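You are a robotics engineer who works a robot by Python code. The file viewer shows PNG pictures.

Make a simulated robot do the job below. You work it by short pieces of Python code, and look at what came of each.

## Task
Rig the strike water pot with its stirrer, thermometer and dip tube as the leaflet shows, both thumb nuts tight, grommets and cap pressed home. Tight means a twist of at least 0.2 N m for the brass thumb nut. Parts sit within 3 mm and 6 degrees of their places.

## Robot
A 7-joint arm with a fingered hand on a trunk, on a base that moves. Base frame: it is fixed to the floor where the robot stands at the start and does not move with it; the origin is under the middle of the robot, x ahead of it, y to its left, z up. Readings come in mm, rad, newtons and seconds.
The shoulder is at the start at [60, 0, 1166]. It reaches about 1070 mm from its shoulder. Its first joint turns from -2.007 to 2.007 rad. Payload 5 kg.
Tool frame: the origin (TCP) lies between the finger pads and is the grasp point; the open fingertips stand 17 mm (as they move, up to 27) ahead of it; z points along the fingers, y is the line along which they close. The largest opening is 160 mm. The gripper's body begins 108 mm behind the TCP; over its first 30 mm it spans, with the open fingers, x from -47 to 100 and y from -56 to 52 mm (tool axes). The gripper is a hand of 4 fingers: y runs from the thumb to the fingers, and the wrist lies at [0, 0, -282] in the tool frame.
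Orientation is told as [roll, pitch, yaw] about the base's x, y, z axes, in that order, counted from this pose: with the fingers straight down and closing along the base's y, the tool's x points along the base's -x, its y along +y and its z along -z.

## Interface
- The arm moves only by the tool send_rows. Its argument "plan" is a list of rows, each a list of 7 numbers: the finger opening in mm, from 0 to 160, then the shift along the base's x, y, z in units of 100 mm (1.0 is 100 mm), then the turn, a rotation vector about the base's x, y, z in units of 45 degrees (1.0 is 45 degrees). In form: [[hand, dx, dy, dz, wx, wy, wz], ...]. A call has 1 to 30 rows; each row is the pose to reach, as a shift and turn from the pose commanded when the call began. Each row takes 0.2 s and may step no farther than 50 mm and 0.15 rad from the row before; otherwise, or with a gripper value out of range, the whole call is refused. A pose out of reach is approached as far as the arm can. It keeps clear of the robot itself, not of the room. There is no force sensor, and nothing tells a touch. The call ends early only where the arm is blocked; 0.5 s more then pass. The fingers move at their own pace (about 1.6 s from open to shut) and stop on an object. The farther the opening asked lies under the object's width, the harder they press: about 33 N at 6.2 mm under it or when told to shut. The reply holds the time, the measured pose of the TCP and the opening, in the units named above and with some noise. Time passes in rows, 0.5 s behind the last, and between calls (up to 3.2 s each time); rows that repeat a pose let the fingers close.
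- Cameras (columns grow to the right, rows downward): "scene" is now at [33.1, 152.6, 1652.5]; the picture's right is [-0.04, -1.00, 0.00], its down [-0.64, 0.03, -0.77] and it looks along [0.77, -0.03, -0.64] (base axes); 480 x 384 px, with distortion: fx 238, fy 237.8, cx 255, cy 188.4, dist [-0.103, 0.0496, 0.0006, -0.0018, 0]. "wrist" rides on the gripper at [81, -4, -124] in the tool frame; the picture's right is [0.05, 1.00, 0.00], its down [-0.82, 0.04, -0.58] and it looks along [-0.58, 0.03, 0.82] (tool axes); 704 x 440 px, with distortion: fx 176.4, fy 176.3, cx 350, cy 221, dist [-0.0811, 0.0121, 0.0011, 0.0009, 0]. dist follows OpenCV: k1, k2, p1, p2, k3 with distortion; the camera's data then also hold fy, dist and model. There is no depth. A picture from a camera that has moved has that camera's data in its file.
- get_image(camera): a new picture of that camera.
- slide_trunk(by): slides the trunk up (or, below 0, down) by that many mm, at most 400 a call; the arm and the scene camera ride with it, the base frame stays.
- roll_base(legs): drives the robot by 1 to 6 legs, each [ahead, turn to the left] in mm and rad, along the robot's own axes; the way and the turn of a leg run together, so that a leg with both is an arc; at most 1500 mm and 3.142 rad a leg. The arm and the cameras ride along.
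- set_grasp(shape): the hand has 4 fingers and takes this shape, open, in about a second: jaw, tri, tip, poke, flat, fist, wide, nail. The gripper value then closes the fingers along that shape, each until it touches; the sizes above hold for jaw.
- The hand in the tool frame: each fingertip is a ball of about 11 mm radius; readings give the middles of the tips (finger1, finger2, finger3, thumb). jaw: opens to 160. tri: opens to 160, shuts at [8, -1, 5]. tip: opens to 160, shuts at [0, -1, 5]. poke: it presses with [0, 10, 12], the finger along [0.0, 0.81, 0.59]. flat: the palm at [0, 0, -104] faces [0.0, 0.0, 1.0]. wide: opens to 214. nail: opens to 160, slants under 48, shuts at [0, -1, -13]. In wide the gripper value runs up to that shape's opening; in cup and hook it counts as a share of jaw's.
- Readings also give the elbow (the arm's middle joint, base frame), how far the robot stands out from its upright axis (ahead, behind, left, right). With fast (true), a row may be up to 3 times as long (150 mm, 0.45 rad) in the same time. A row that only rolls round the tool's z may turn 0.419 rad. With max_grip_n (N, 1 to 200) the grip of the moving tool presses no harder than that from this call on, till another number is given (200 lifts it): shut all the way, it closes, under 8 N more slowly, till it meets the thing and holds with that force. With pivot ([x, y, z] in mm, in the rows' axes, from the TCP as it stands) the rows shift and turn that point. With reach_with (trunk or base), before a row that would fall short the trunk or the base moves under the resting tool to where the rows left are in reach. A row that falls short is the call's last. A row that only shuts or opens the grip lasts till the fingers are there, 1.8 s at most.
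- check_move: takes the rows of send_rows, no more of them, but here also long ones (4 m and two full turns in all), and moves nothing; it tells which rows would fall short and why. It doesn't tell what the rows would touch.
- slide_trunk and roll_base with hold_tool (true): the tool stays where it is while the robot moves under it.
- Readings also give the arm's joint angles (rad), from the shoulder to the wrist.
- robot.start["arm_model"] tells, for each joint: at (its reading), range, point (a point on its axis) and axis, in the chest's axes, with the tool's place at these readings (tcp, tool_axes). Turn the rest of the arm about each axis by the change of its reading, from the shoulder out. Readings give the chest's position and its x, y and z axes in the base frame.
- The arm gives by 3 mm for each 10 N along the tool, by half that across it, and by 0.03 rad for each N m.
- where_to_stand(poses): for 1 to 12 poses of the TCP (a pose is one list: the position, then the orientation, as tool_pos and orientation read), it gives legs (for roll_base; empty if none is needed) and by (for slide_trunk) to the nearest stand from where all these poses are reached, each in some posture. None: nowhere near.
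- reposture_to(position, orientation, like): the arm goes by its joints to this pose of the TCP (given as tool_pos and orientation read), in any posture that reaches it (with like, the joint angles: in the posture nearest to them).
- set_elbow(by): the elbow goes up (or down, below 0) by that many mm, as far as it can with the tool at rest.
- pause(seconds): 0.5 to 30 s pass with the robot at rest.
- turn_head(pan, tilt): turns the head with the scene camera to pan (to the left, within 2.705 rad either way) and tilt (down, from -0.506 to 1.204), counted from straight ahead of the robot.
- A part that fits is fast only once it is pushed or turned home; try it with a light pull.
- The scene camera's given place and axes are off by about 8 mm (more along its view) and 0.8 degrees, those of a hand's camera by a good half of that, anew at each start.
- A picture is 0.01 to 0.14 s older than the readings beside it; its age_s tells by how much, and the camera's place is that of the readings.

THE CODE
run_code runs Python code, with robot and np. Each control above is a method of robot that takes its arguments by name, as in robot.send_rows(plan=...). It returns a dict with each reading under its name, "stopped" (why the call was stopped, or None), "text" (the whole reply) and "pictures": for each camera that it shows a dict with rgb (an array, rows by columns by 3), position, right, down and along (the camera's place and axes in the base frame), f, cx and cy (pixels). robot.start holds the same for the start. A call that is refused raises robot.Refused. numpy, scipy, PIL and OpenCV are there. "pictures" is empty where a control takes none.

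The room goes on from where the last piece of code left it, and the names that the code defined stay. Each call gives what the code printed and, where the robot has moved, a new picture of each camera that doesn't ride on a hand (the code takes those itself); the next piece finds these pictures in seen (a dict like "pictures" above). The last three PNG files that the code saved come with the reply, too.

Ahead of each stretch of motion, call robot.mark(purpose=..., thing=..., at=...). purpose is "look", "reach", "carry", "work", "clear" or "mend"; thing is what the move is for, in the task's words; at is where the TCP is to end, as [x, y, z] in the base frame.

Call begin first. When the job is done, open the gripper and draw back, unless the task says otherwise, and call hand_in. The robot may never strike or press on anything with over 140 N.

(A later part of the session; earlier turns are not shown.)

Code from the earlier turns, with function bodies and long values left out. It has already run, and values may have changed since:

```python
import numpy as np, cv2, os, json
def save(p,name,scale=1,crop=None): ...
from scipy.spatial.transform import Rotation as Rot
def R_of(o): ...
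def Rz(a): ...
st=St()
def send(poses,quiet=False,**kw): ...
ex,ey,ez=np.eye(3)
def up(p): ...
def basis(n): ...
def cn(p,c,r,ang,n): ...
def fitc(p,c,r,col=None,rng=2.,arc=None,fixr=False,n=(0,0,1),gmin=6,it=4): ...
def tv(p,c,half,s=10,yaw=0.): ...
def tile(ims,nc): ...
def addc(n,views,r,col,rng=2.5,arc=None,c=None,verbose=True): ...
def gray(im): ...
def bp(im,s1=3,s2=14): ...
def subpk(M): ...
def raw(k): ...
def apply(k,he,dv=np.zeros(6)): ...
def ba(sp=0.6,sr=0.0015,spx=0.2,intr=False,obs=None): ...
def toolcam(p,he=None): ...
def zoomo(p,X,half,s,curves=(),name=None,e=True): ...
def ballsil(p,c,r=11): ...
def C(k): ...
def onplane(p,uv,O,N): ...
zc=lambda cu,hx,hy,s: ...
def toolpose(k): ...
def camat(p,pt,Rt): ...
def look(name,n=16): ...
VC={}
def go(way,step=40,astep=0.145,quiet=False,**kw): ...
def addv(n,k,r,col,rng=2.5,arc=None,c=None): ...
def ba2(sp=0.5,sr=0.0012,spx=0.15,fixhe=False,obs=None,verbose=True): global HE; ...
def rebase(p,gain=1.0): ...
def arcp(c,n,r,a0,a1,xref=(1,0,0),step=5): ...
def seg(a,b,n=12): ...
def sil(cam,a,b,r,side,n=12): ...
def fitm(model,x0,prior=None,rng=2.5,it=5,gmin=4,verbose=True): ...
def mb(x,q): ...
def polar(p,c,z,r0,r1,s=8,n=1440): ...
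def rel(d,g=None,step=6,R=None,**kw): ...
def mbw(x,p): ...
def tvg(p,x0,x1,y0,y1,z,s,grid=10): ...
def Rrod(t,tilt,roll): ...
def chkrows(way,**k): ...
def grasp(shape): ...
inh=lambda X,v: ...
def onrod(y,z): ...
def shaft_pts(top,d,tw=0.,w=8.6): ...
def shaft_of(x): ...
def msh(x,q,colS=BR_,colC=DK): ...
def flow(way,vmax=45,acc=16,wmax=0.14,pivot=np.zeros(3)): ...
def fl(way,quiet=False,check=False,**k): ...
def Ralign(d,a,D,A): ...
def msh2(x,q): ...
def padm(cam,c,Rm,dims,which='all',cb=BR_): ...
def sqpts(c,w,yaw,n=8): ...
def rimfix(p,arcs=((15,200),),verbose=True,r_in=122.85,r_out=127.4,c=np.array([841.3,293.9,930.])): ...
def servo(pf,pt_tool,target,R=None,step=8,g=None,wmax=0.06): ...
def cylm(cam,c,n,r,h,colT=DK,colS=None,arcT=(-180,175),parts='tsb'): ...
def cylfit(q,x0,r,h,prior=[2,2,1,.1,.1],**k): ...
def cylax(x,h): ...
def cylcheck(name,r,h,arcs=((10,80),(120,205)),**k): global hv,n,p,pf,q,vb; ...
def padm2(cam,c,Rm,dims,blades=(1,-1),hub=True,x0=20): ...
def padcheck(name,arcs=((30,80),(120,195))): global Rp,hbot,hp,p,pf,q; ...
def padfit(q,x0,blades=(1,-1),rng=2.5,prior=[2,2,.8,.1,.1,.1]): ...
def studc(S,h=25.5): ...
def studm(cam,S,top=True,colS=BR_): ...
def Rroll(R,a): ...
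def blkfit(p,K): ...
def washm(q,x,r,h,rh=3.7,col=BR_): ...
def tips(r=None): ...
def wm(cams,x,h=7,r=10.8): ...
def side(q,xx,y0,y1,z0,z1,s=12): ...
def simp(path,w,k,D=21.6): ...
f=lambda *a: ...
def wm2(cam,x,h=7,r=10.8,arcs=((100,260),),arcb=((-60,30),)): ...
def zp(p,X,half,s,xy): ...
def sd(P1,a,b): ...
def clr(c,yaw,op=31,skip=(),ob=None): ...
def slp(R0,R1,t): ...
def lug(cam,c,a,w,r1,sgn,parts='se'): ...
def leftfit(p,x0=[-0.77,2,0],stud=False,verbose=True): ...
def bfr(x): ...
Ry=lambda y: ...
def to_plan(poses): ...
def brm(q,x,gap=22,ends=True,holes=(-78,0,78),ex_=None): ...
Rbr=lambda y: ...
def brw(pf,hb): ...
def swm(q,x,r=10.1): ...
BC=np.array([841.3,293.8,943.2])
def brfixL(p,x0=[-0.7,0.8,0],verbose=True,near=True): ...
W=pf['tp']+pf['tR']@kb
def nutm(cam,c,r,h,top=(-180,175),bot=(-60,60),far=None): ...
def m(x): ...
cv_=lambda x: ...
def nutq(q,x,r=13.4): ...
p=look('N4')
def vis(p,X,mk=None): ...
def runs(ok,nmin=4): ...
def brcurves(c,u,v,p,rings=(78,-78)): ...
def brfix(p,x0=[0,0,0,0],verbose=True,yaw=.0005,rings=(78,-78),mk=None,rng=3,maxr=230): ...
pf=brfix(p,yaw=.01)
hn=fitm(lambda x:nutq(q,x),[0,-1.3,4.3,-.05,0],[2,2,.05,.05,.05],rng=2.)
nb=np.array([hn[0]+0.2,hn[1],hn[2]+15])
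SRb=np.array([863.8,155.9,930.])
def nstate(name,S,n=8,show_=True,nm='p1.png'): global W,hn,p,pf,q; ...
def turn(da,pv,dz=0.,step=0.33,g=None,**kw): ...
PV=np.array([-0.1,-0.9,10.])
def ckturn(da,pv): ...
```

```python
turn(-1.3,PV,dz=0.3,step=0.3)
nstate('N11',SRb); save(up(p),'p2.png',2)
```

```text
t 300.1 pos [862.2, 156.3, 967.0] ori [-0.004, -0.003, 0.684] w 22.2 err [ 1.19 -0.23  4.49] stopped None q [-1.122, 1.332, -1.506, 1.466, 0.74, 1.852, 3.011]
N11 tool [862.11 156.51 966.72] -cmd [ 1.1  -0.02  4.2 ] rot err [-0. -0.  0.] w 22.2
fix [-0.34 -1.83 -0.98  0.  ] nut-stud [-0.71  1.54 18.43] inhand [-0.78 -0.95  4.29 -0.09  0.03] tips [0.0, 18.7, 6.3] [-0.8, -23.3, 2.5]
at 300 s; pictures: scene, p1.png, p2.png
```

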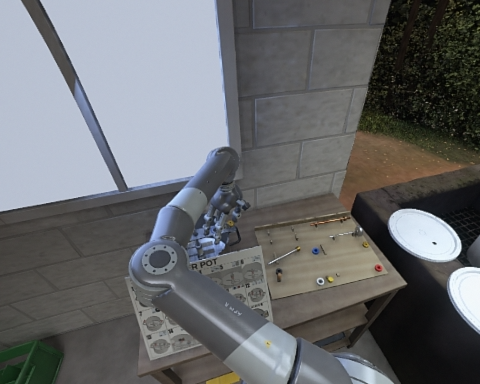

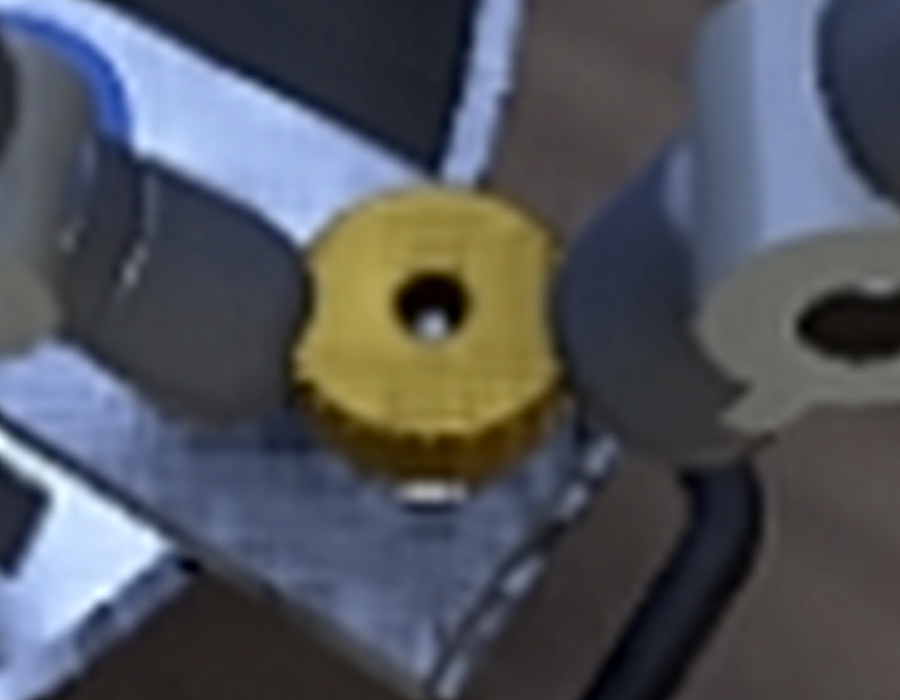

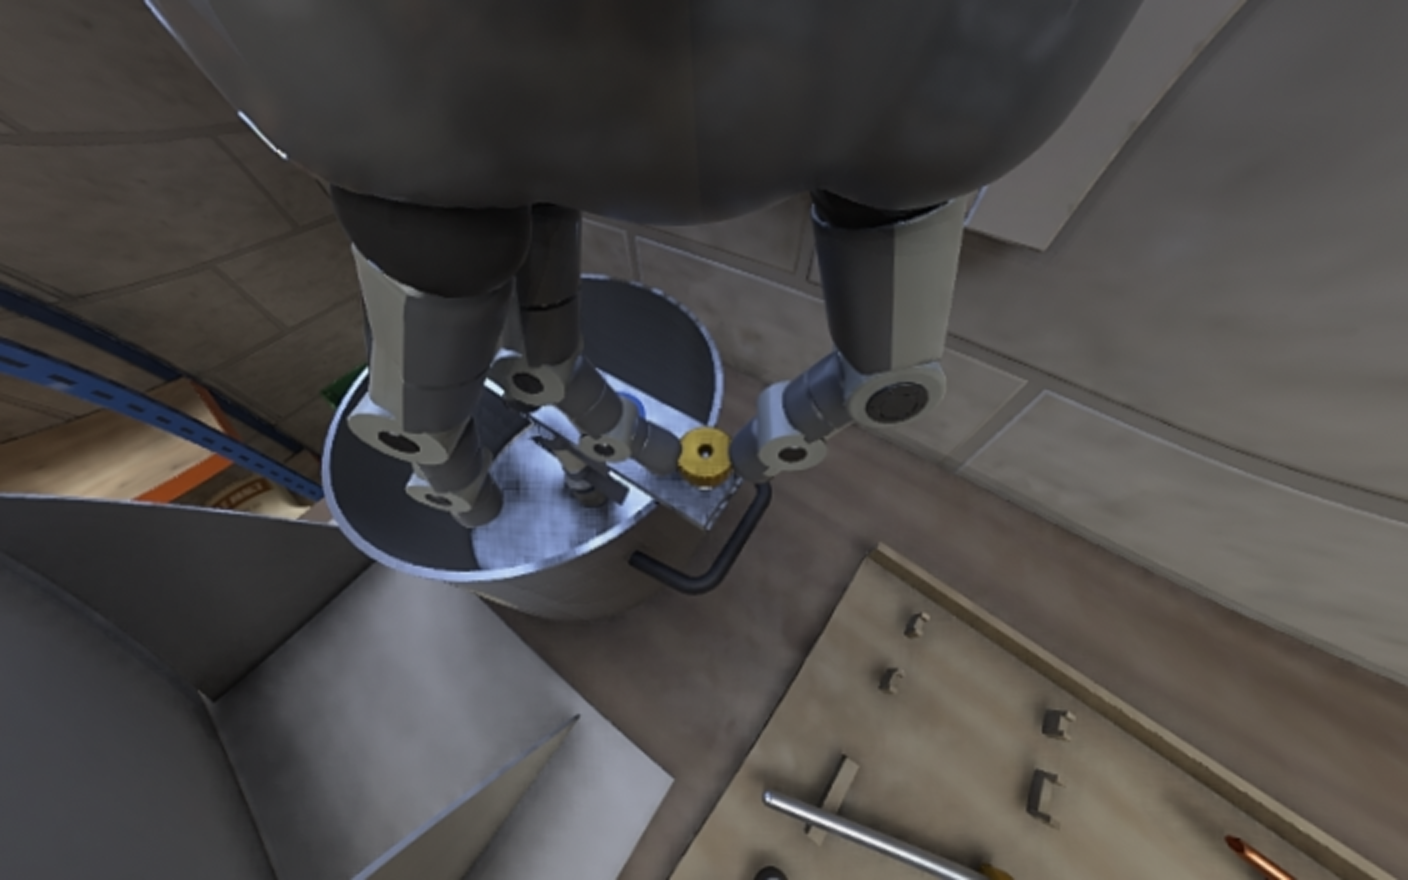

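```python
go([(st.p+[0,0,6.5],None,None,3.5)])
nstate('N12',SRb)
```

```text
t 300.8 pos [862.7, 157.3, 968.9] ori [-0.003, 0.001, 0.686] w 21.2 err [ 1.69  0.77 -0.11] stopped None q [-1.124, 1.379, -1.555, 1.464, 0.757, 1.916, 2.971]
N12 tool [862.79 157.38 968.13] -cmd [ 1.78  0.85 -0.88] rot err [-0. -0.  0.] w 21.2
fix [ 0.38 -1.24 -0.64 -0.  ] nut-stud [-0.72  1.8  19.5 ] inhand [ 0.3  -1.08  4.3  -0.07  0.03] tips [0.0, 18.7, 6.3] [-0.8, -23.3, 2.5]
at 301 s; pictures: scene, p1.png
```

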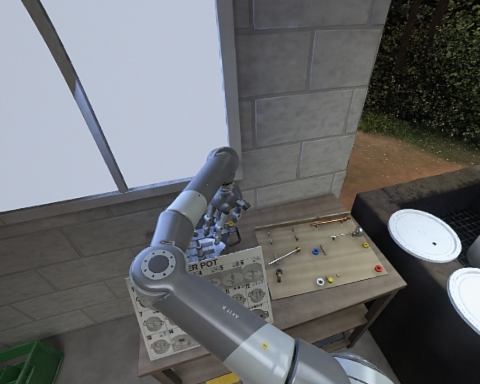

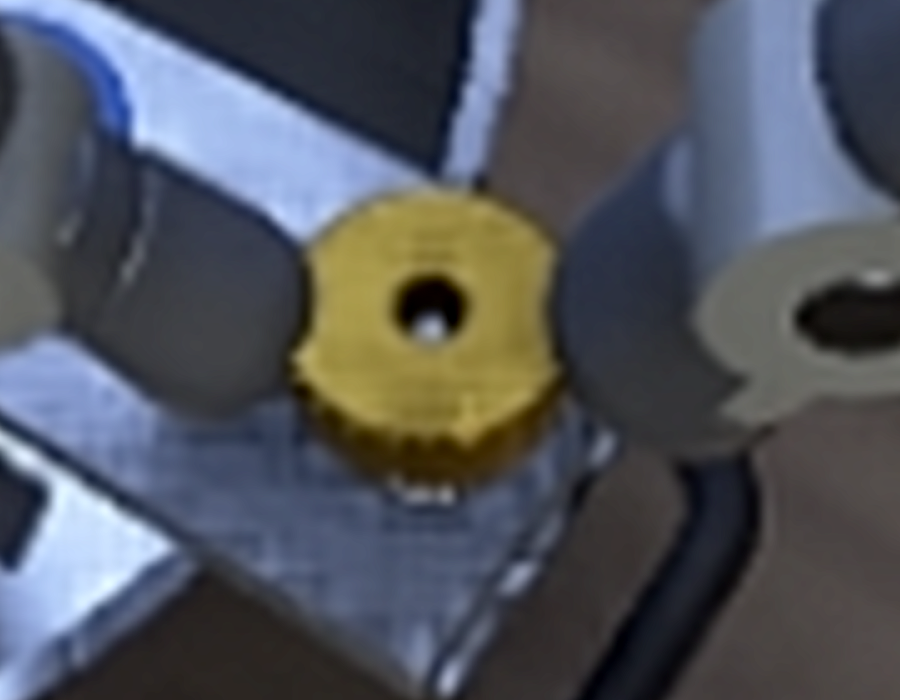

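```python
robot.mark(purpose='work',thing='first brass thumb nut, wind back for the next stroke',at=[864,156,966])
send([(st.p+[0,0,-2.5],st.R.copy(),37)]*2,quiet=True)
turn(5.3,PV,dz=-1.5,step=0.41)
def nfree(name,S,n=10,nm='p1.png'):
    global p,pf,xn
    p=look(name,n); pf=brfix(p,[0,0,0,0],verbose=False,yaw=.005)
    def m(x):
        c=np.array([S[0]+x[1],S[1]+x[2],x[0]]); xr=pf['position']-c
        return [(pf,arcp(c,ez,12.6,135,225,xr,6),None,c),(pf,arcp(c,ez,12.6,-50,50,xr,6),None,c),(pf,arcp(c-ez*9,ez,13.4,-50,50,xr,6),None,c),(pf,arcp(c,ez,3.4,-170,170,xr,15),None,c)]
    xn=fitm(m,[963,0,0],[3,.02,.02],rng=2.5)
    print('fix',np.round(brfix.x,3),'top',xn[0],'nut in hand',inh([S[0],S[1],xn[0]],pf))
    zoomo(pf,S+[0,0,28],(45,35),10,curves=fitm.X,name=nm)
nfree('N13',SRb)
pf9=brfix(VC['N9'],verbose=False,yaw=.005); save(tile([zoomo(pf9,SRb+[0,0,28],(25,25),14),zoomo(pf,SRb+[0,0,28],(25,25),14)],2),'p2.png')
```

```text
t 305.1 pos [863.1, 157.8, 966.6] ori [0.0, -0.003, -0.292] w 37.5 err [1.27 1.02 1.59] stopped None q [-0.597, 0.726, -0.328, 1.464, -0.061, 1.162, -1.485]
N13 tool [863.51 157.65 966.42] -cmd [1.68 0.87 1.41] rot err [-0.   -0.    0.01] w 37.5
x [962.589, -0.002, 0.002] sd [0.09, 0.02, 0.02]
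  res ['-0.12/0.28(13/16)', '-0.71/0.18(14/17)', '0.24/0.44(14/17)', '0.12/0.14(23/23)']
fix [-0.69  1.22  0.45  0.  ] top 962.5886474077269 nut in hand [ 0.08 -0.54  3.38]
at 305 s; pictures: scene, p1.png, p2.png
```

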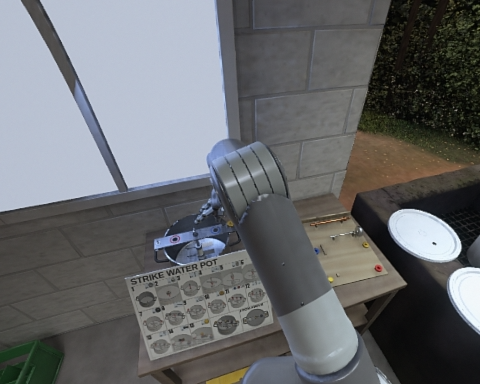

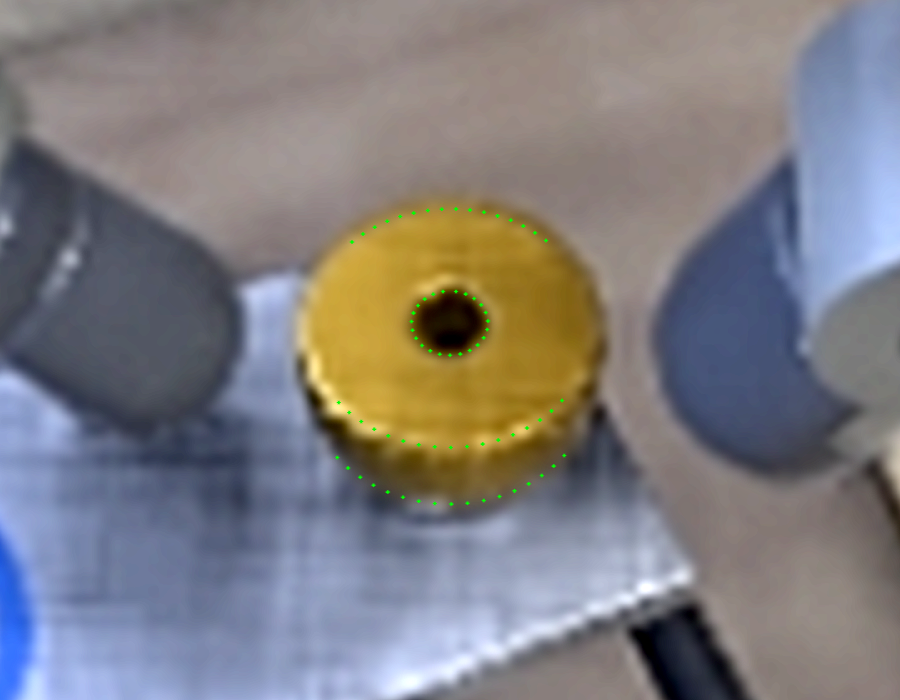

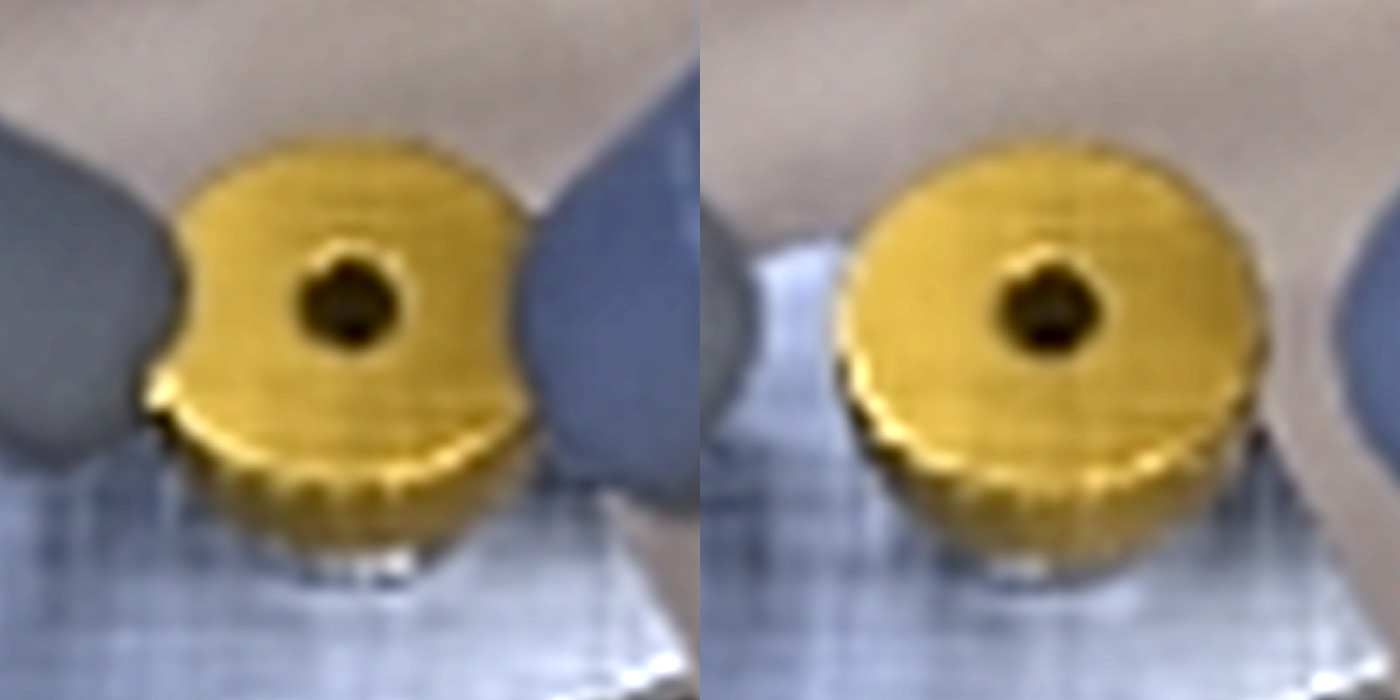

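```python
def stroke(S,name,da=4.0,F=22,dz=-0.5,back=True):
    robot.mark(purpose='work',thing='brass thumb nut, turn it clockwise',at=[float(S[0]),float(S[1]),965])
    send([(st.p.copy(),st.R.copy(),0)],quiet=True,max_grip_n=F) if False else None
    c=st.p+st.R@PV; R0=st.R.copy(); N=int(np.ceil(da/0.33))+2; w=np.ones(N); w[0]=w[-1]=0.45; s=np.cumsum(w)/w.sum()
    rows=[(st.p.copy(),R0,0)]+[(c+[0,0,dz*t]-Rz(-da*t)@R0@PV,Rz(-da*t)@R0,0) for t in s]
    send(rows,max_grip_n=F); print(st.last['fingertips'])
    nstate(name+'a',S,n=10,nm='p2.png'); print('yaw lag %.4f'%Rot.from_matrix(p['tR']@st.R.T).as_rotvec()[2])
def wind(S,name,da=4.0):
    c=st.p+st.R@PV; R0=st.R.copy(); N=int(np.ceil(da/0.41))+1; w=np.ones(N); w[0]=w[-1]=0.55; s=np.cumsum(w)/w.sum()
    rows=[(st.p.copy(),R0,36)]+[(c-Rz(da*t)@R0@PV,Rz(da*t)@R0,36) for t in s]
    send(rows); nfree(name+'b',S)
stroke(SRb,'N14')
```

```text
t 309.5 pos [862.8, 155.9, 965.5] ori [-0.001, 0.001, 1.977] w 21.4 err [1.93 0.46 0.99] stopped None q [-1.094, 1.178, -1.319, 1.471, 0.653, 1.646, 1.859]
[[29.7, 99.7, 2.9], [0.6, 19.0, 5.0], [-29.3, 100.1, 3.0], [0.5, -23.1, 3.6]]
N14a tool [862.03 155.56 965.46] -cmd [1.16 0.12 0.95] rot err [ 0.   -0.   -0.01] w 21.4
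fix [-0.54 -0.81 -0.87  0.  ] nut-stud [-0.27  0.81 17.06] inhand [-0.71 -1.39  4.29 -0.13 -0.04] tips [0.6, 19.0, 5.0] [0.5, -23.1, 3.6]
yaw lag -0.0064
at 310 s; pictures: scene, p2.png
```

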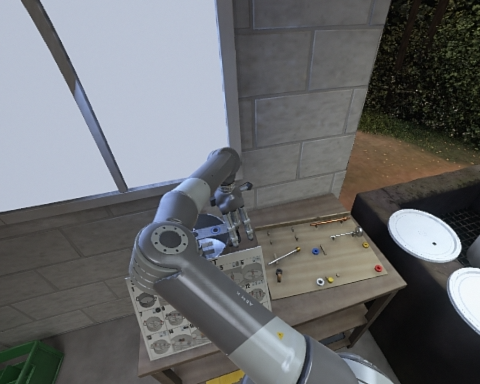

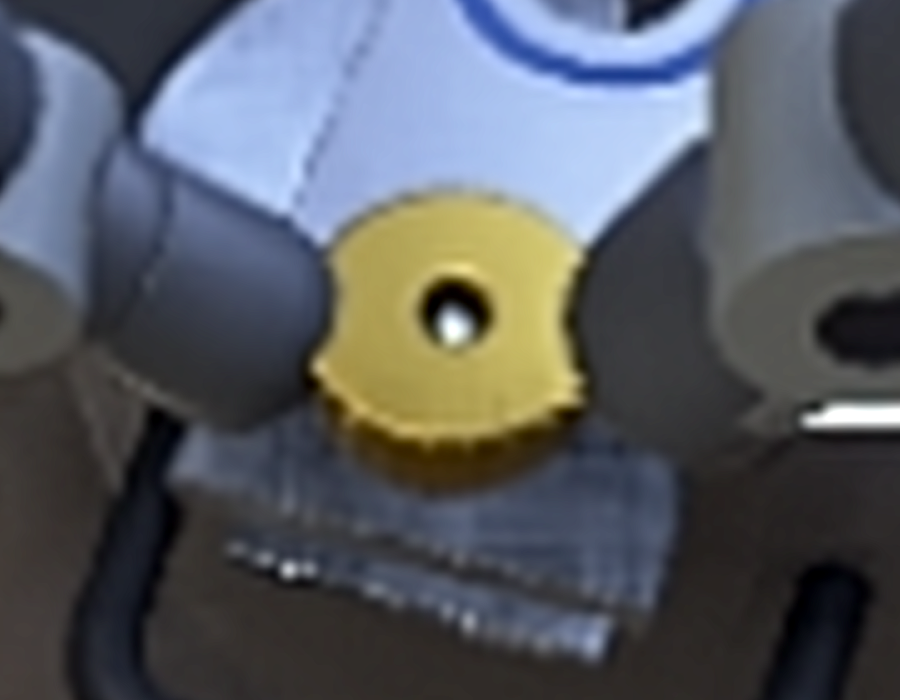

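```python
print([ (l[3]['clock'],l[3]['elbow']) for l in st.log[-7:]])
wind(SRb,'N14'); print(st.last['elbow'])
```

```text
[(294.7, [542.2, 13.8, 1429.1]), (298.2, [508.5, 143.2, 1420.8]), (300.1, [484.9, 286.4, 1251.5]), (300.8, [489.0, 289.6, 1241.6]), (301.6, [487.6, 290.5, 1231.8]), (305.1, [514.0, 113.2, 1432.5]), (309.5, [486.6, 267.9, 1306.2])]
t 313.4 pos [861.4, 157.9, 965.8] ori [-0.003, -0.004, -0.297] w 36.5 err [-0.43  1.12  1.29] stopped None q [-0.602, 0.726, -0.333, 1.464, -0.059, 1.164, -1.485]
N14b tool [862.49 157.96 966.22] -cmd [0.66 1.18 1.71] rot err [-0. -0.  0.] w 36.5
x [961.745, -0.005, -0.003] sd [0.09, 0.02, 0.02]
  res ['-0.30/0.19(11/16)', '-0.52/0.20(16/17)', '0.08/0.46(12/17)', '0.14/0.21(22/23)']
fix [-1.03  1.41  0.69  0.  ] top 961.7448070717 nut in hand [-0.49 -0.52  3.79]
[512.2, 112.2, 1431.0]
at 313 s; pictures: scene, p1.png
```

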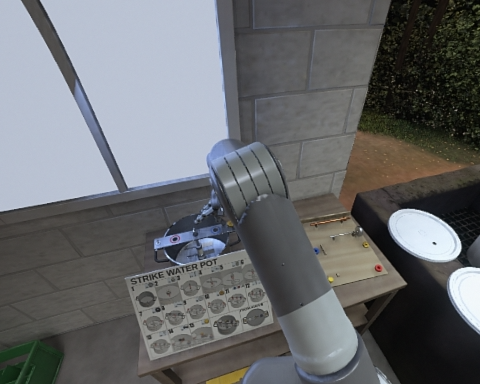

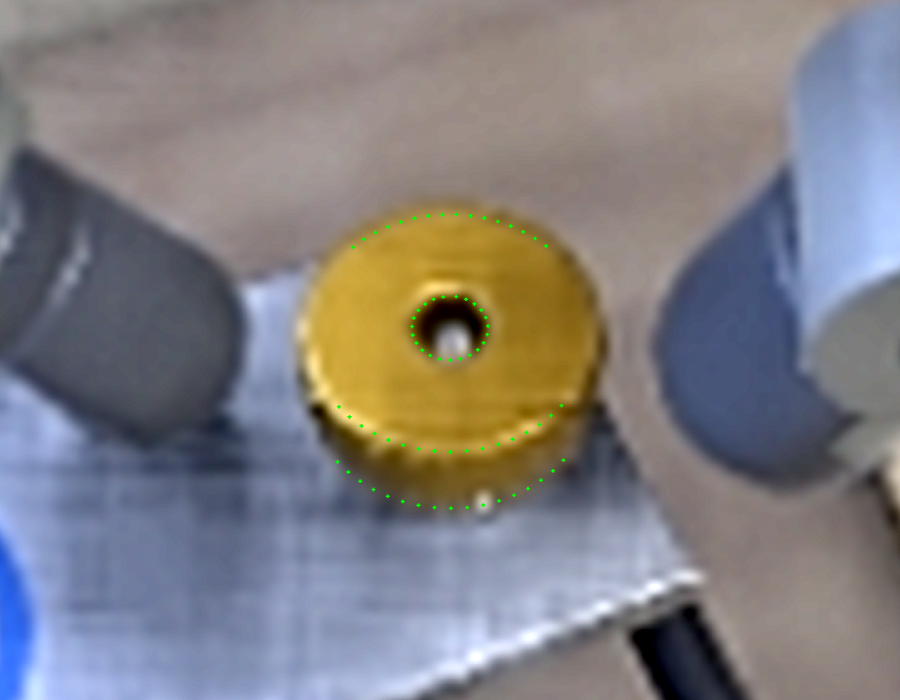

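```python
st.p=st.p+[0,0,0]
stroke(SRb,'N15',dz=-0.8)
```

```text
t 317.9 pos [863.7, 154.9, 964.1] ori [0.0, 0.004, 1.979] w 21.1 err [ 2.83 -0.54  0.39] stopped None q [-1.094, 1.175, -1.316, 1.466, 0.646, 1.644, 1.862]
[[29.7, 95.6, 5.3], [-0.5, 18.6, 6.4], [-28.9, 95.5, 5.4], [-0.2, -23.1, 3.7]]
N15a tool [862.53 155.25 964.65] -cmd [ 1.66 -0.18  0.94] rot err [-0. -0. -0.] w 21.1
Traceback (most recent call last):
  File "code169", line 21, in brfix
    x=fitm(m,x0,[3,3,3,yaw],rng=rng,verbose=verbose); brfix.x=x
  File "code35", line 22, in fitm
    s=least_squares(F,x,x_scale=np.minimum(prior,1)); x=s.x
  File "code35", line 21, in F
    e=f(y); return np.r_[e*np.sqrt(2/(np.sqrt(1+e*e)+1)),(y-x0)/prior]
  File "code35", line 19, in <lambda>
    f=lambda y:np.concatenate([(((proj(cam,X)-E)*N).sum(1)[m])/0.25 for (cam,X,_,_),(E,N,m) in zip(model(y),D)])
               ~~~~~~~~~~~~~~^^^^^^^^^^^^^^^^^^^^^^^^^^^^^^^^^^^^^^^^^^^^^^^^^^^^^^^^^^^^^^^^^^^^^^^^^^^^^^^^^^^
ValueError: need at least one array to concatenate
at 318 s; pictures: scene
```

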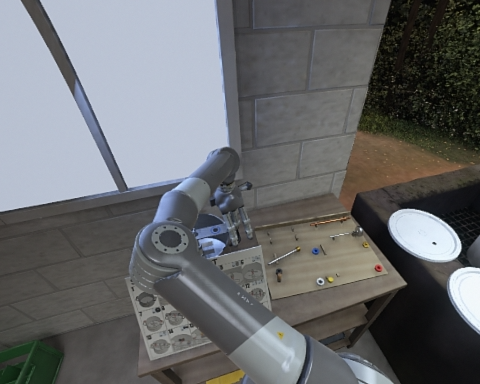

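```python
print(p['position'],p['along'],brfix.x,BC,p['tp'])
save(up(p),'p1.png',2)
```

```text
[ 901.54   80.84 1094.11] [-0.25  0.51 -0.82] [-1.03  1.41  0.69  0.  ] [841.3 293.8 943.2] [862.53 155.25 964.65]
at 318 s; pictures: p1.png
```

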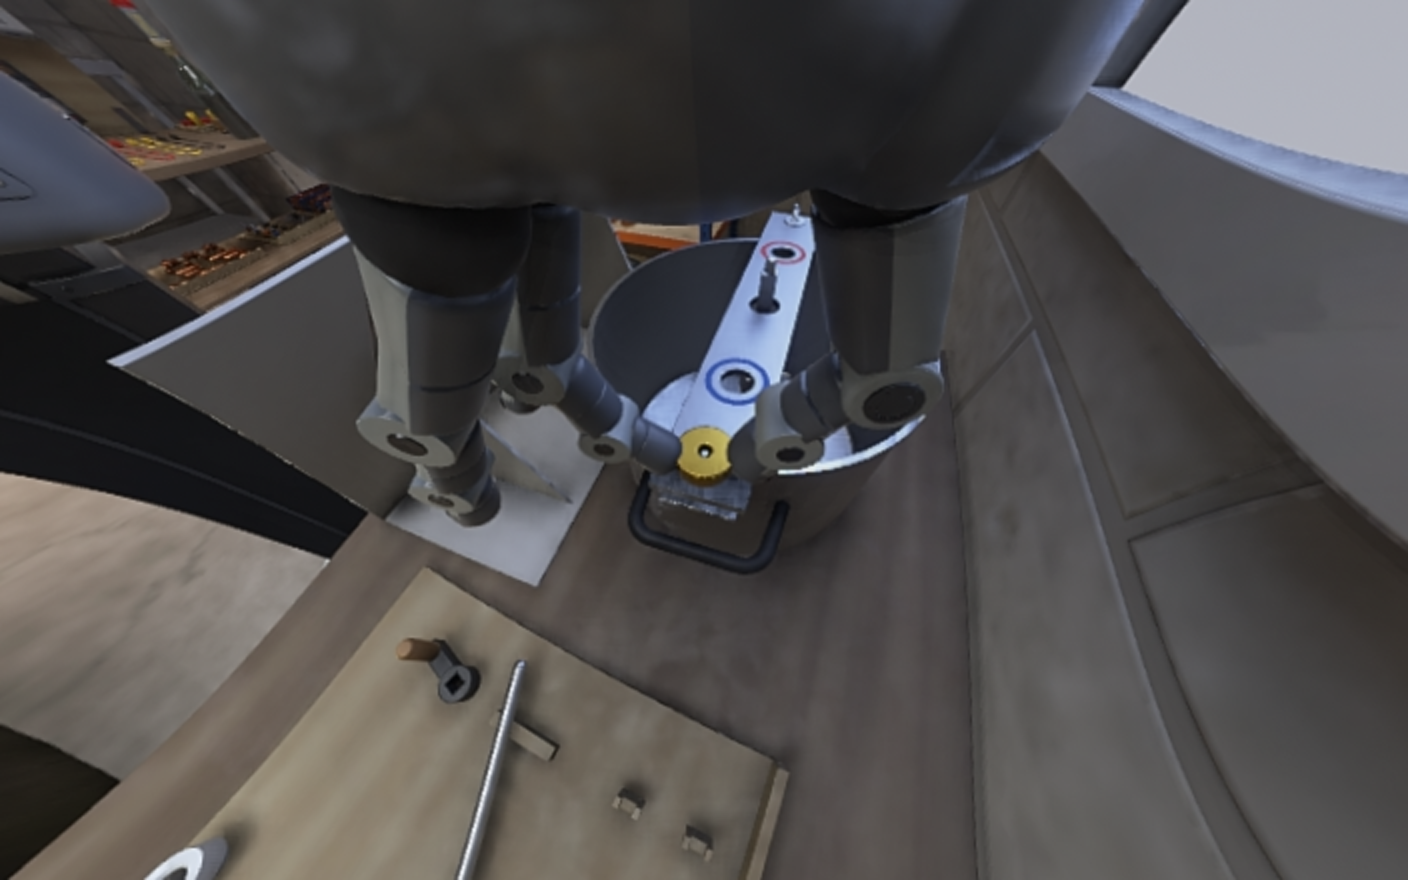

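```python
MK=np.zeros((880,1408),np.uint8)
cv2.fillPoly(MK,[np.array([(130,0),(315,190),(335,400),(335,470),(400,505),(470,542),(512,515),(505,430),(570,470),(655,488),(680,498),(735,496),(770,492),(830,478),(845,445),(955,432),(985,200),(1160,0)])],1)
cv2.fillPoly(MK,[np.array([(595,228),(700,236),(802,212),(815,300),(825,342),(748,385),(745,415),(700,415),(660,412),(625,380),(592,345)])],0)
def nmeas(S):
    global pf,hn,W
    q=toolcam(p); pf=brfix(p,[0,0,0,0],verbose=False,yaw=.005)
    hn=fitm(lambda x:nutq(q,x),[0,-1.2,4.3,-.08,0],[2,2,.03,.05,.05],rng=2.5,verbose=False); W=pf['tp']+pf['tR']@nb
    print(p['name'],'fix',np.round(brfix.x,3),'nut-stud',W-S,'inhand',np.round(hn,2))
for k in('N10','N14a','N15a'): p=VC[k]; nmeas(SRb)
print('yaw lag %.4f'%Rot.from_matrix(p['tR']@st.R.T).as_rotvec()[2])
ims=[zoomo(toolcam(VC[k]),np.array([0,-1,8.]),(30,22),12) for k in('N10','N14a','N15a')]; save(tile(ims,2),'p1.png')
```

```text
N10 fix [-0.26  0.17  1.57 -0.  ] nut-stud [-0.1  -0.15 15.8 ] inhand [-0.72 -1.36  4.29 -0.13 -0.04]
N14a fix [-0.14 -0.1   1.69 -0.  ] nut-stud [-0.18  0.19 14.5 ] inhand [-0.71 -1.39  4.29 -0.13 -0.04]
N15a fix [-0.28 -0.36  1.62 -0.  ] nut-stud [ 0.27  0.04 13.75] inhand [-0.76 -0.86  4.29 -0.14 -0.02]
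yaw lag -0.0029
at 318 s; pictures: p1.png
```

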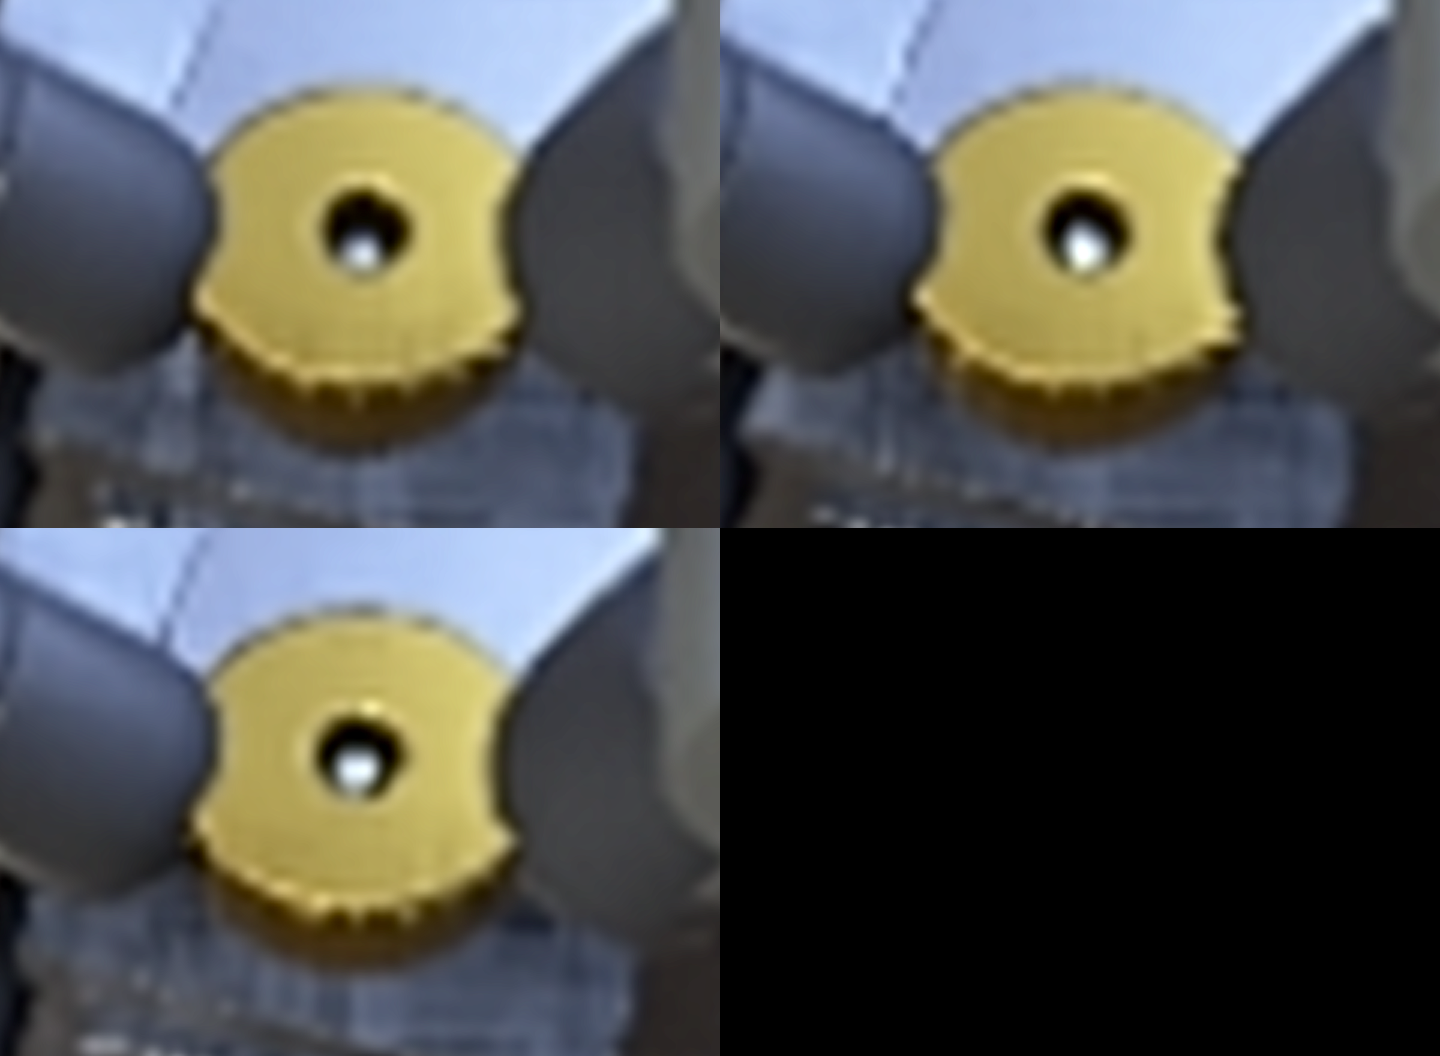

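```python
wind(SRb,'N15')
stroke(SRb,'N16',dz=-0.2)
ims=[zoomo(toolcam(VC[k]),np.array([0,-1,8.]),(30,22),12) for k in('N15a','N16a')]; save(tile(ims,2),'p3.png')
```

```text
t 321.5 pos [863.8, 158.3, 964.2] ori [-0.001, -0.005, -0.295] w 36.3 err [1.97 1.52 0.49] stopped None q [-0.607, 0.731, -0.34, 1.461, -0.052, 1.164, -1.489]
N15b tool [863.7  158.09 964.76] -cmd [1.88 1.31 1.05] rot err [-0. -0.  0.] w 36.3
x [961.028, -0.004, 0.003] sd [0.1, 0.02, 0.02]
  res ['-0.32/0.21(12/16)', '-0.69/0.37(17/17)', '0.13/0.52(12/17)', '0.10/0.27(19/23)']
fix [-0.67  1.2  -0.24 -0.  ] top 961.0277084969786 nut in hand [ 0.43 -1.19  3.97]
t 325.9 pos [862.9, 156.1, 965.0] ori [0.002, -0.001, 1.982] w 20.8 err [2.03 0.66 1.49] stopped None q [-1.087, 1.166, -1.302, 1.463, 0.637, 1.641, 1.866]
[[30.3, 95.4, 5.4], [0.0, 19.0, 6.5], [-29.5, 94.1, 5.5], [-0.9, -22.6, 4.1]]
N16a tool [862.33 156.27 964.28] -cmd [1.45 0.83 0.77] rot err [ 0.  0. -0.] w 20.8
fix [ 0.06  0.22  1.42 -0.  ] nut-stud [-0.22  0.58 13.58] inhand [ 0.1  -1.02  4.29 -0.12 -0.03] tips [0.0, 19.0, 6.5] [-0.9, -22.6, 4.1]
yaw lag -0.0010
at 326 s; pictures: scene, p1.png, p2.png, p3.png
```

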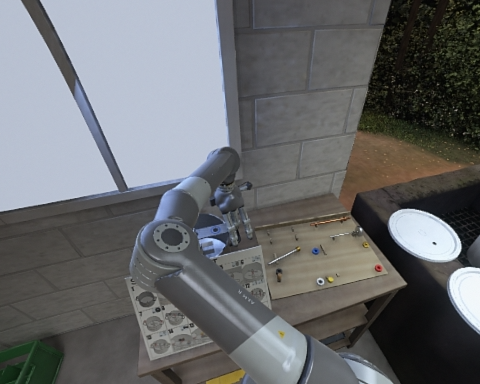

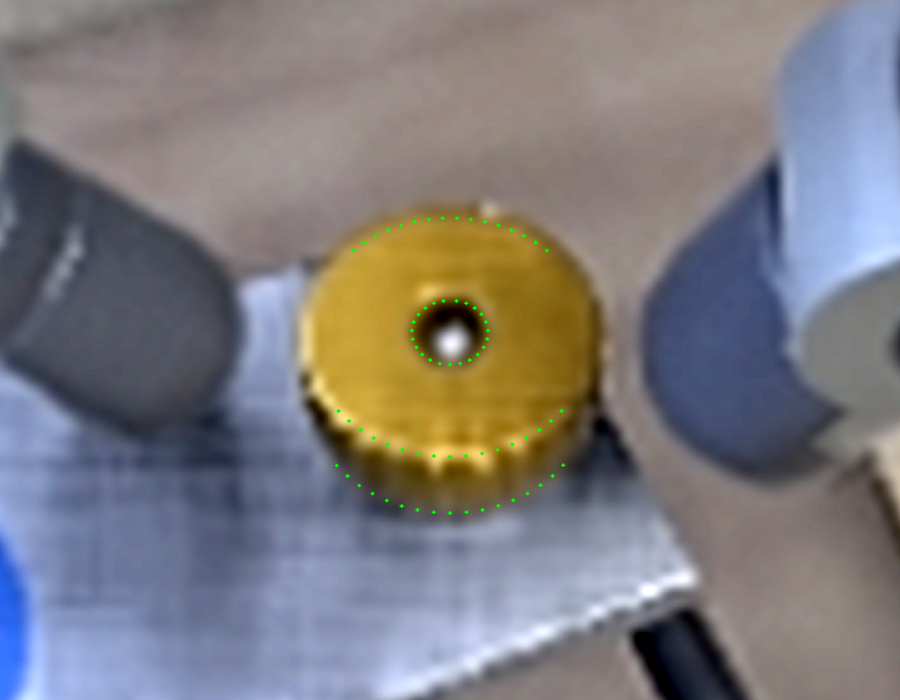

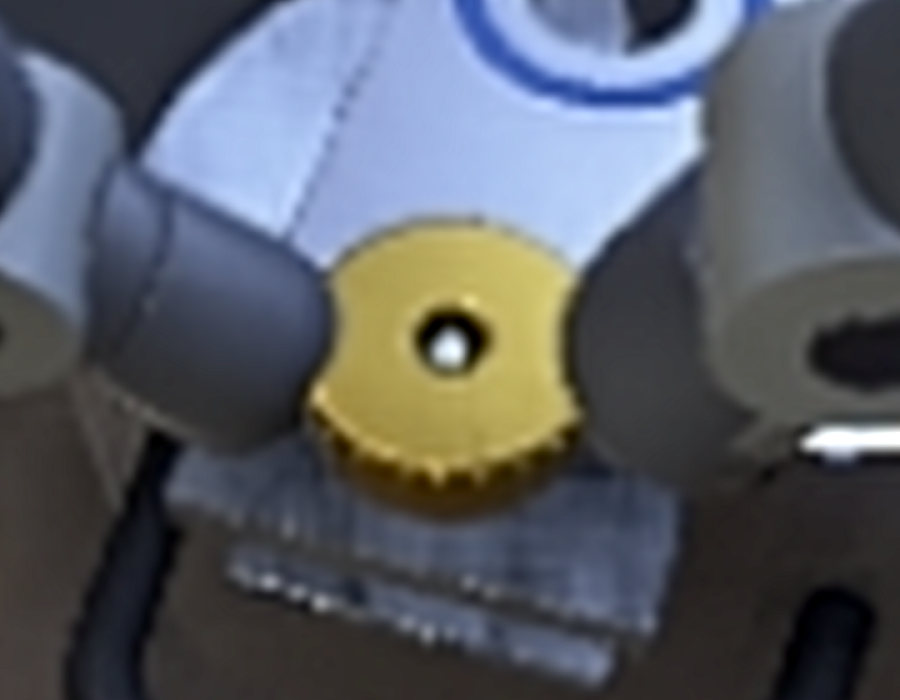

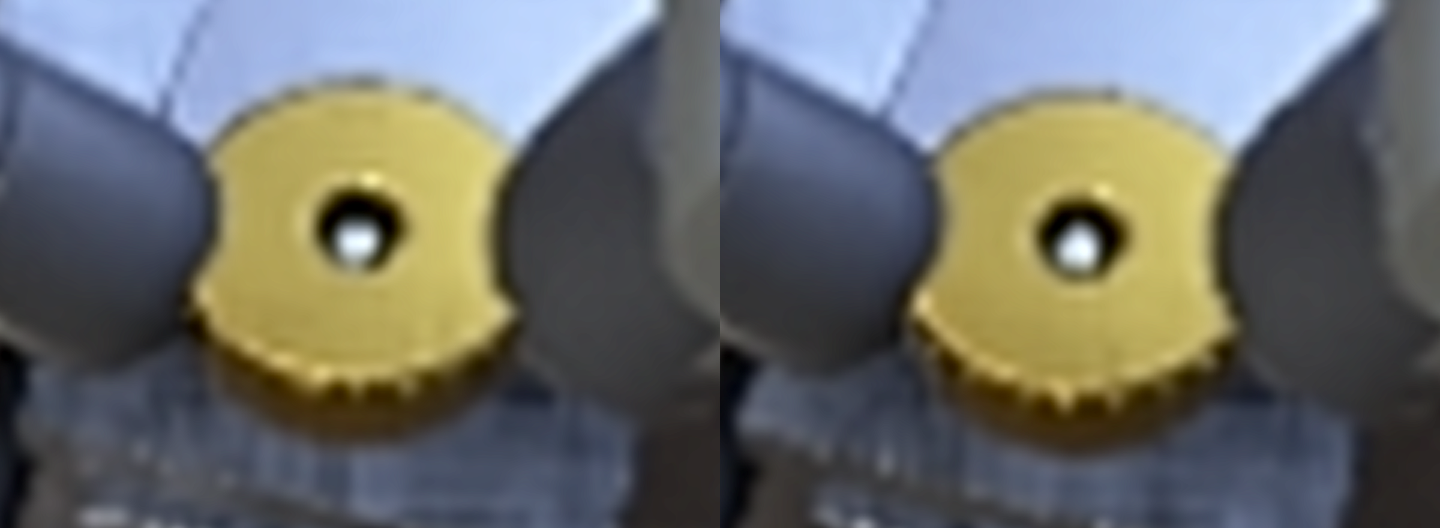

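```python
def ntop(p,S,z0=962):
    pf=brfix(p,[0,0,0,0],verbose=False,yaw=.005)
    def m(x):
        c=np.array([S[0],S[1],x[0]]); xr=pf['position']-c
        return [(pf,arcp(c,ez,12.9,140,220,xr,6),None,c),(pf,arcp(c,ez,12.6,-45,45,xr,6),None,c),(pf,arcp(c-ez*9,ez,13.4,-45,45,xr,6),None,c)]
    x=fitm(m,[z0],[3],rng=2.5,verbose=False); return x[0],brfix.x
for k in('N10','N14a','N15a','N16a','N9','N13','N14b','N15b'): print(k,*ntop(VC[k],SRb))
for l in st.log[-9:]: print(l[3]['clock'],np.round(Rot.from_matrix(R_of(l[3]['orientation'])@l[1].T).as_rotvec(),4).tolist())
```

```text
N10 961.5333640037509 [-0.26  0.18  1.57 -0.  ]
N14a 960.9682469501249 [-0.14 -0.1   1.69 -0.  ]
N15a 960.2066426131454 [-0.28 -0.36  1.63 -0.  ]
N16a 959.705036583006 [ 0.05  0.26  1.36 -0.  ]
N9 963.0466253054146 [-0.88  1.15 -0.02 -0.  ]
N13 962.1156693337767 [-0.69  1.22  0.45  0.  ]
N14b 961.2451900240088 [-1.03  1.41  0.69  0.  ]
N15b 960.2439545428555 [-0.67  1.2  -0.24 -0.  ]
300.1 [-0.0012, -0.0049, 0.0008]
300.8 [-0.003, -0.0011, 0.0028]
301.6 [-0.0023, -0.0019, 0.0028]
305.1 [-0.0009, -0.0029, 0.008]
309.5 [-0.0005, -0.0013, -0.0062]
313.4 [-0.004, -0.0029, 0.003]
317.9 [-0.0037, -0.0016, -0.0042]
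321.5 [-0.0024, -0.0045, 0.005]
325.9 [0.0001, 0.0022, -0.0012]
at 326 s; pictures: none, as the robot has not moved
```

```python
wind(SRb,'N16'); print(ntop(p,SRb))
stroke(SRb,'N17',dz=0.0); print(ntop(p,SRb,960))
ims=[zoomo(toolcam(VC[k]),np.array([0,-1,8.]),(30,22),12) for k in('N16a','N17a')]; save(tile(ims,2),'p3.png')
```

```text
t 329.6 pos [863.2, 159.0, 964.9] ori [-0.002, -0.003, -0.295] w 36.3 err [1.37 2.22 1.39] stopped None q [-0.611, 0.73, -0.346, 1.466, -0.049, 1.162, -1.491]
N16b tool [863.12 158.39 965.12] -cmd [1.3  1.61 1.6 ] rot err [-0.   -0.    0.01] w 36.3
x [960.247, -0.005, 0.001] sd [0.1, 0.02, 0.02]
  res ['-0.43/0.25(12/16)', '-0.59/0.38(16/17)', '-0.01/0.50(15/17)', '0.12/0.23(19/23)']
fix [ 0.17  1.62  0.32 -0.  ] top 960.247013742134 nut in hand [-0.67 -0.75  4.55]
(np.float64(959.7487527562408), array([ 0.17,  1.62,  0.32, -0.  ]))
t 334.0 pos [862.4, 155.6, 964.2] ori [0.001, 0.001, 1.976] w 22.6 err [1.53 0.16 0.69] stopped None q [-1.093, 1.175, -1.316, 1.468, 0.649, 1.646, 1.864]
[[30.3, 99.2, 3.2], [0.3, 19.3, 6.1], [-30.1, 95.6, 3.7], [-0.4, -23.4, 3.3]]
N17a tool [861.96 155.94 964.19] -cmd [1.09 0.51 0.68] rot err [-0.   -0.   -0.01] w 22.6
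fix [-0.62  0.76  1.36 -0.  ] nut-stud [ 0.18 -0.3  13.56] inhand [-0.54 -1.09  4.29 -0.12 -0.03] tips [0.3, 19.3, 6.1] [-0.4, -23.4, 3.3]
yaw lag -0.0082
(np.float64(959.0520528560226), array([-0.63,  0.85,  1.26, -0.  ]))
at 334 s; pictures: scene, p1.png, p2.png, p3.png
```

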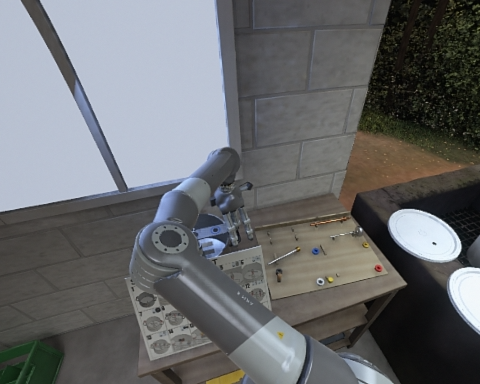

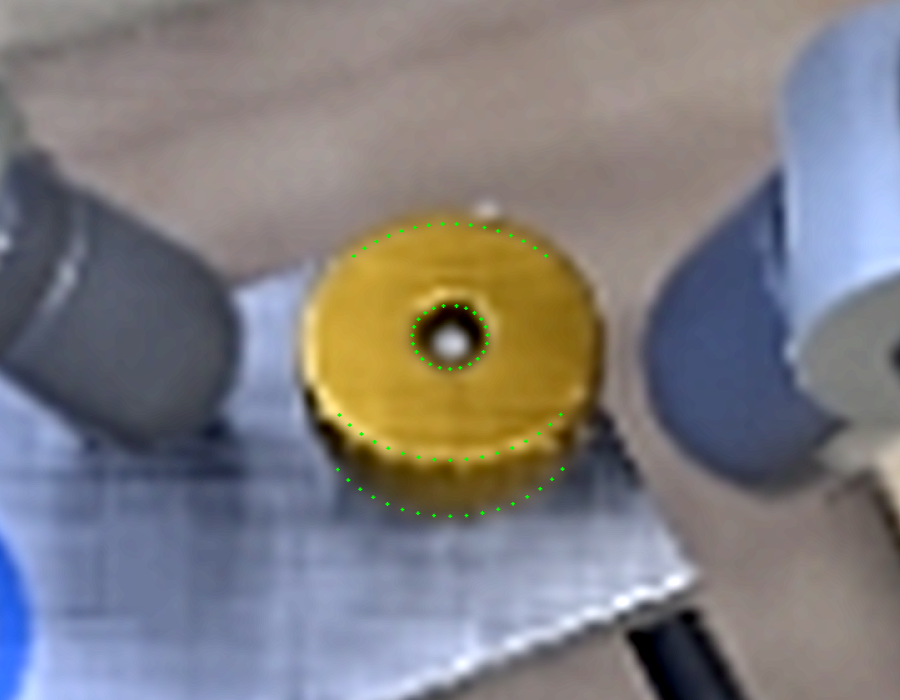

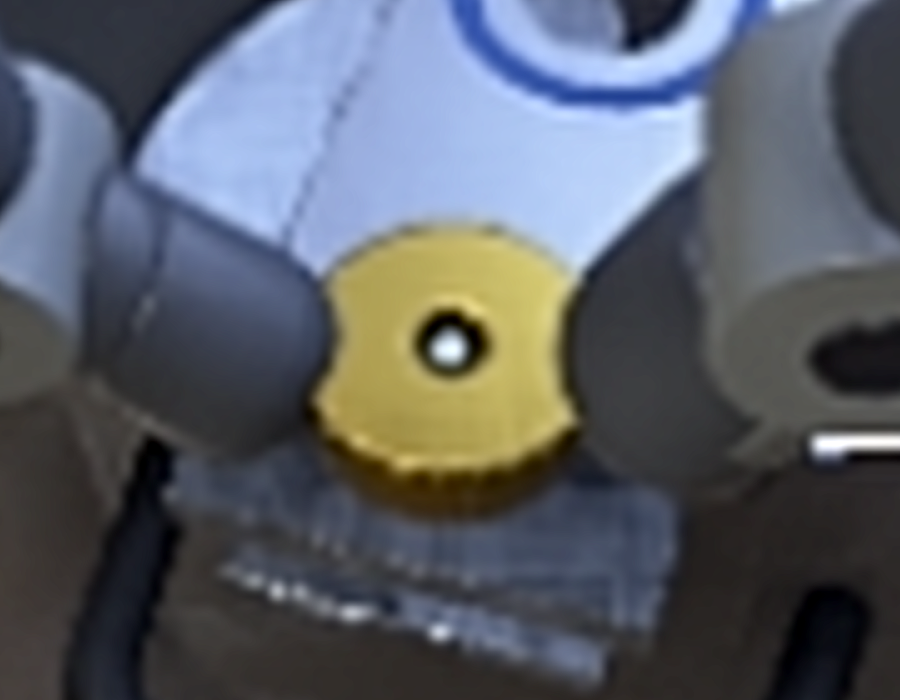

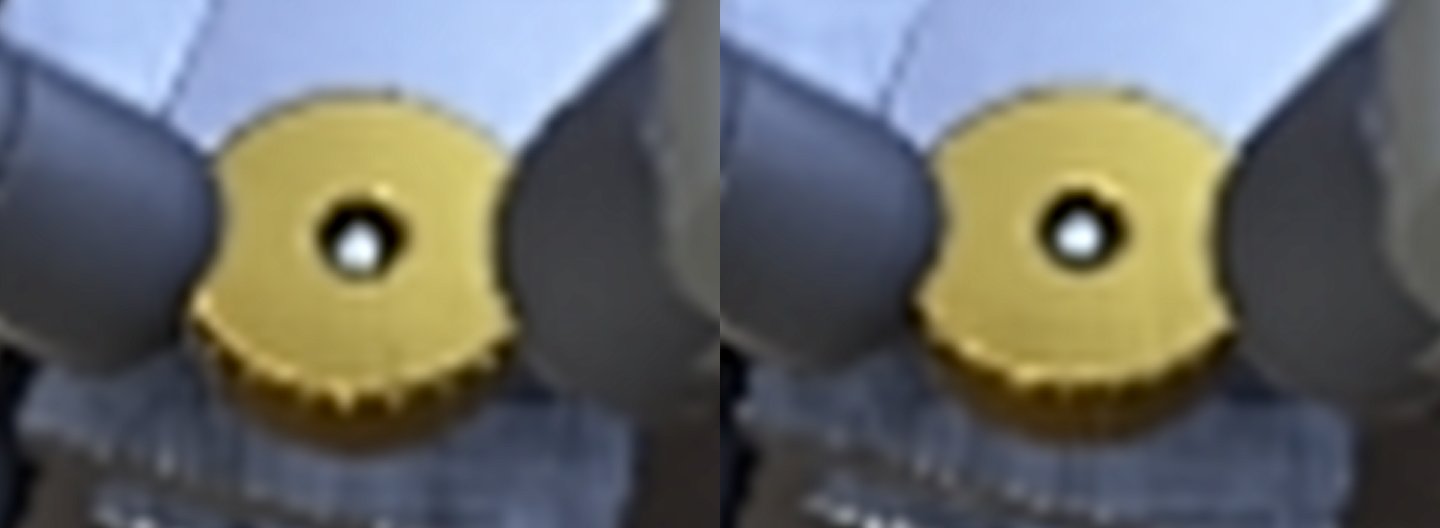

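```python
wind(SRb,'N17'); print(ntop(p,SRb,959))
stroke(SRb,'N18',dz=0.0); print(ntop(p,SRb,959))
ims=[zoomo(toolcam(VC[k]),np.array([0,-1,8.]),(30,22),12) for k in('N17a','N18a')]; save(tile(ims,2),'p3.png')
```

```text
t 337.7 pos [863.2, 157.3, 966.2] ori [0.001, -0.004, -0.294] w 37.4 err [1.37 0.52 2.69] stopped None q [-0.599, 0.728, -0.332, 1.464, -0.056, 1.161, -1.487]
N17b tool [863.36 157.94 965.54] -cmd [1.54 1.16 2.03] rot err [ 0.   -0.    0.01] w 37.4
x [959.615, -0.006, 0.001] sd [0.1, 0.02, 0.02]
  res ['-0.46/0.16(11/16)', '-0.55/0.17(16/17)', '-0.05/0.15(14/17)', '0.12/0.19(20/23)']
fix [-0.77  1.24  0.27 -0.01] top 959.6148307845907 nut in hand [ 0.7  -1.16  5.65]
(np.float64(959.2590523032356), array([-0.76,  1.24,  0.27, -0.  ]))
t 342.4 pos [861.8, 157.1, 965.6] ori [-0.002, -0.007, 1.982] w 20.4 err [0.93 1.66 2.09] stopped None q [-1.091, 1.171, -1.314, 1.468, 0.648, 1.649, 1.854]
[[29.7, 96.4, 4.6], [0.0, 18.7, 5.7], [-30.1, 95.0, 5.0], [0.2, -22.7, 3.3]]
N18a tool [862.26 156.38 965.31] -cmd [1.39 0.94 1.8 ] rot err [ 0.01  0.   -0.  ] w 20.4
fix [-0.09 -0.    2.41 -0.  ] nut-stud [-0.22  1.   13.62] inhand [ 0.92 -0.98  4.29 -0.11 -0.03] tips [0.0, 18.7, 5.7] [0.2, -22.7, 3.3]
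yaw lag -0.0002
(np.float64(958.5195667496431), array([-0.25,  0.46,  1.99, -0.  ]))
at 342 s; pictures: scene, p1.png, p2.png, p3.png
```

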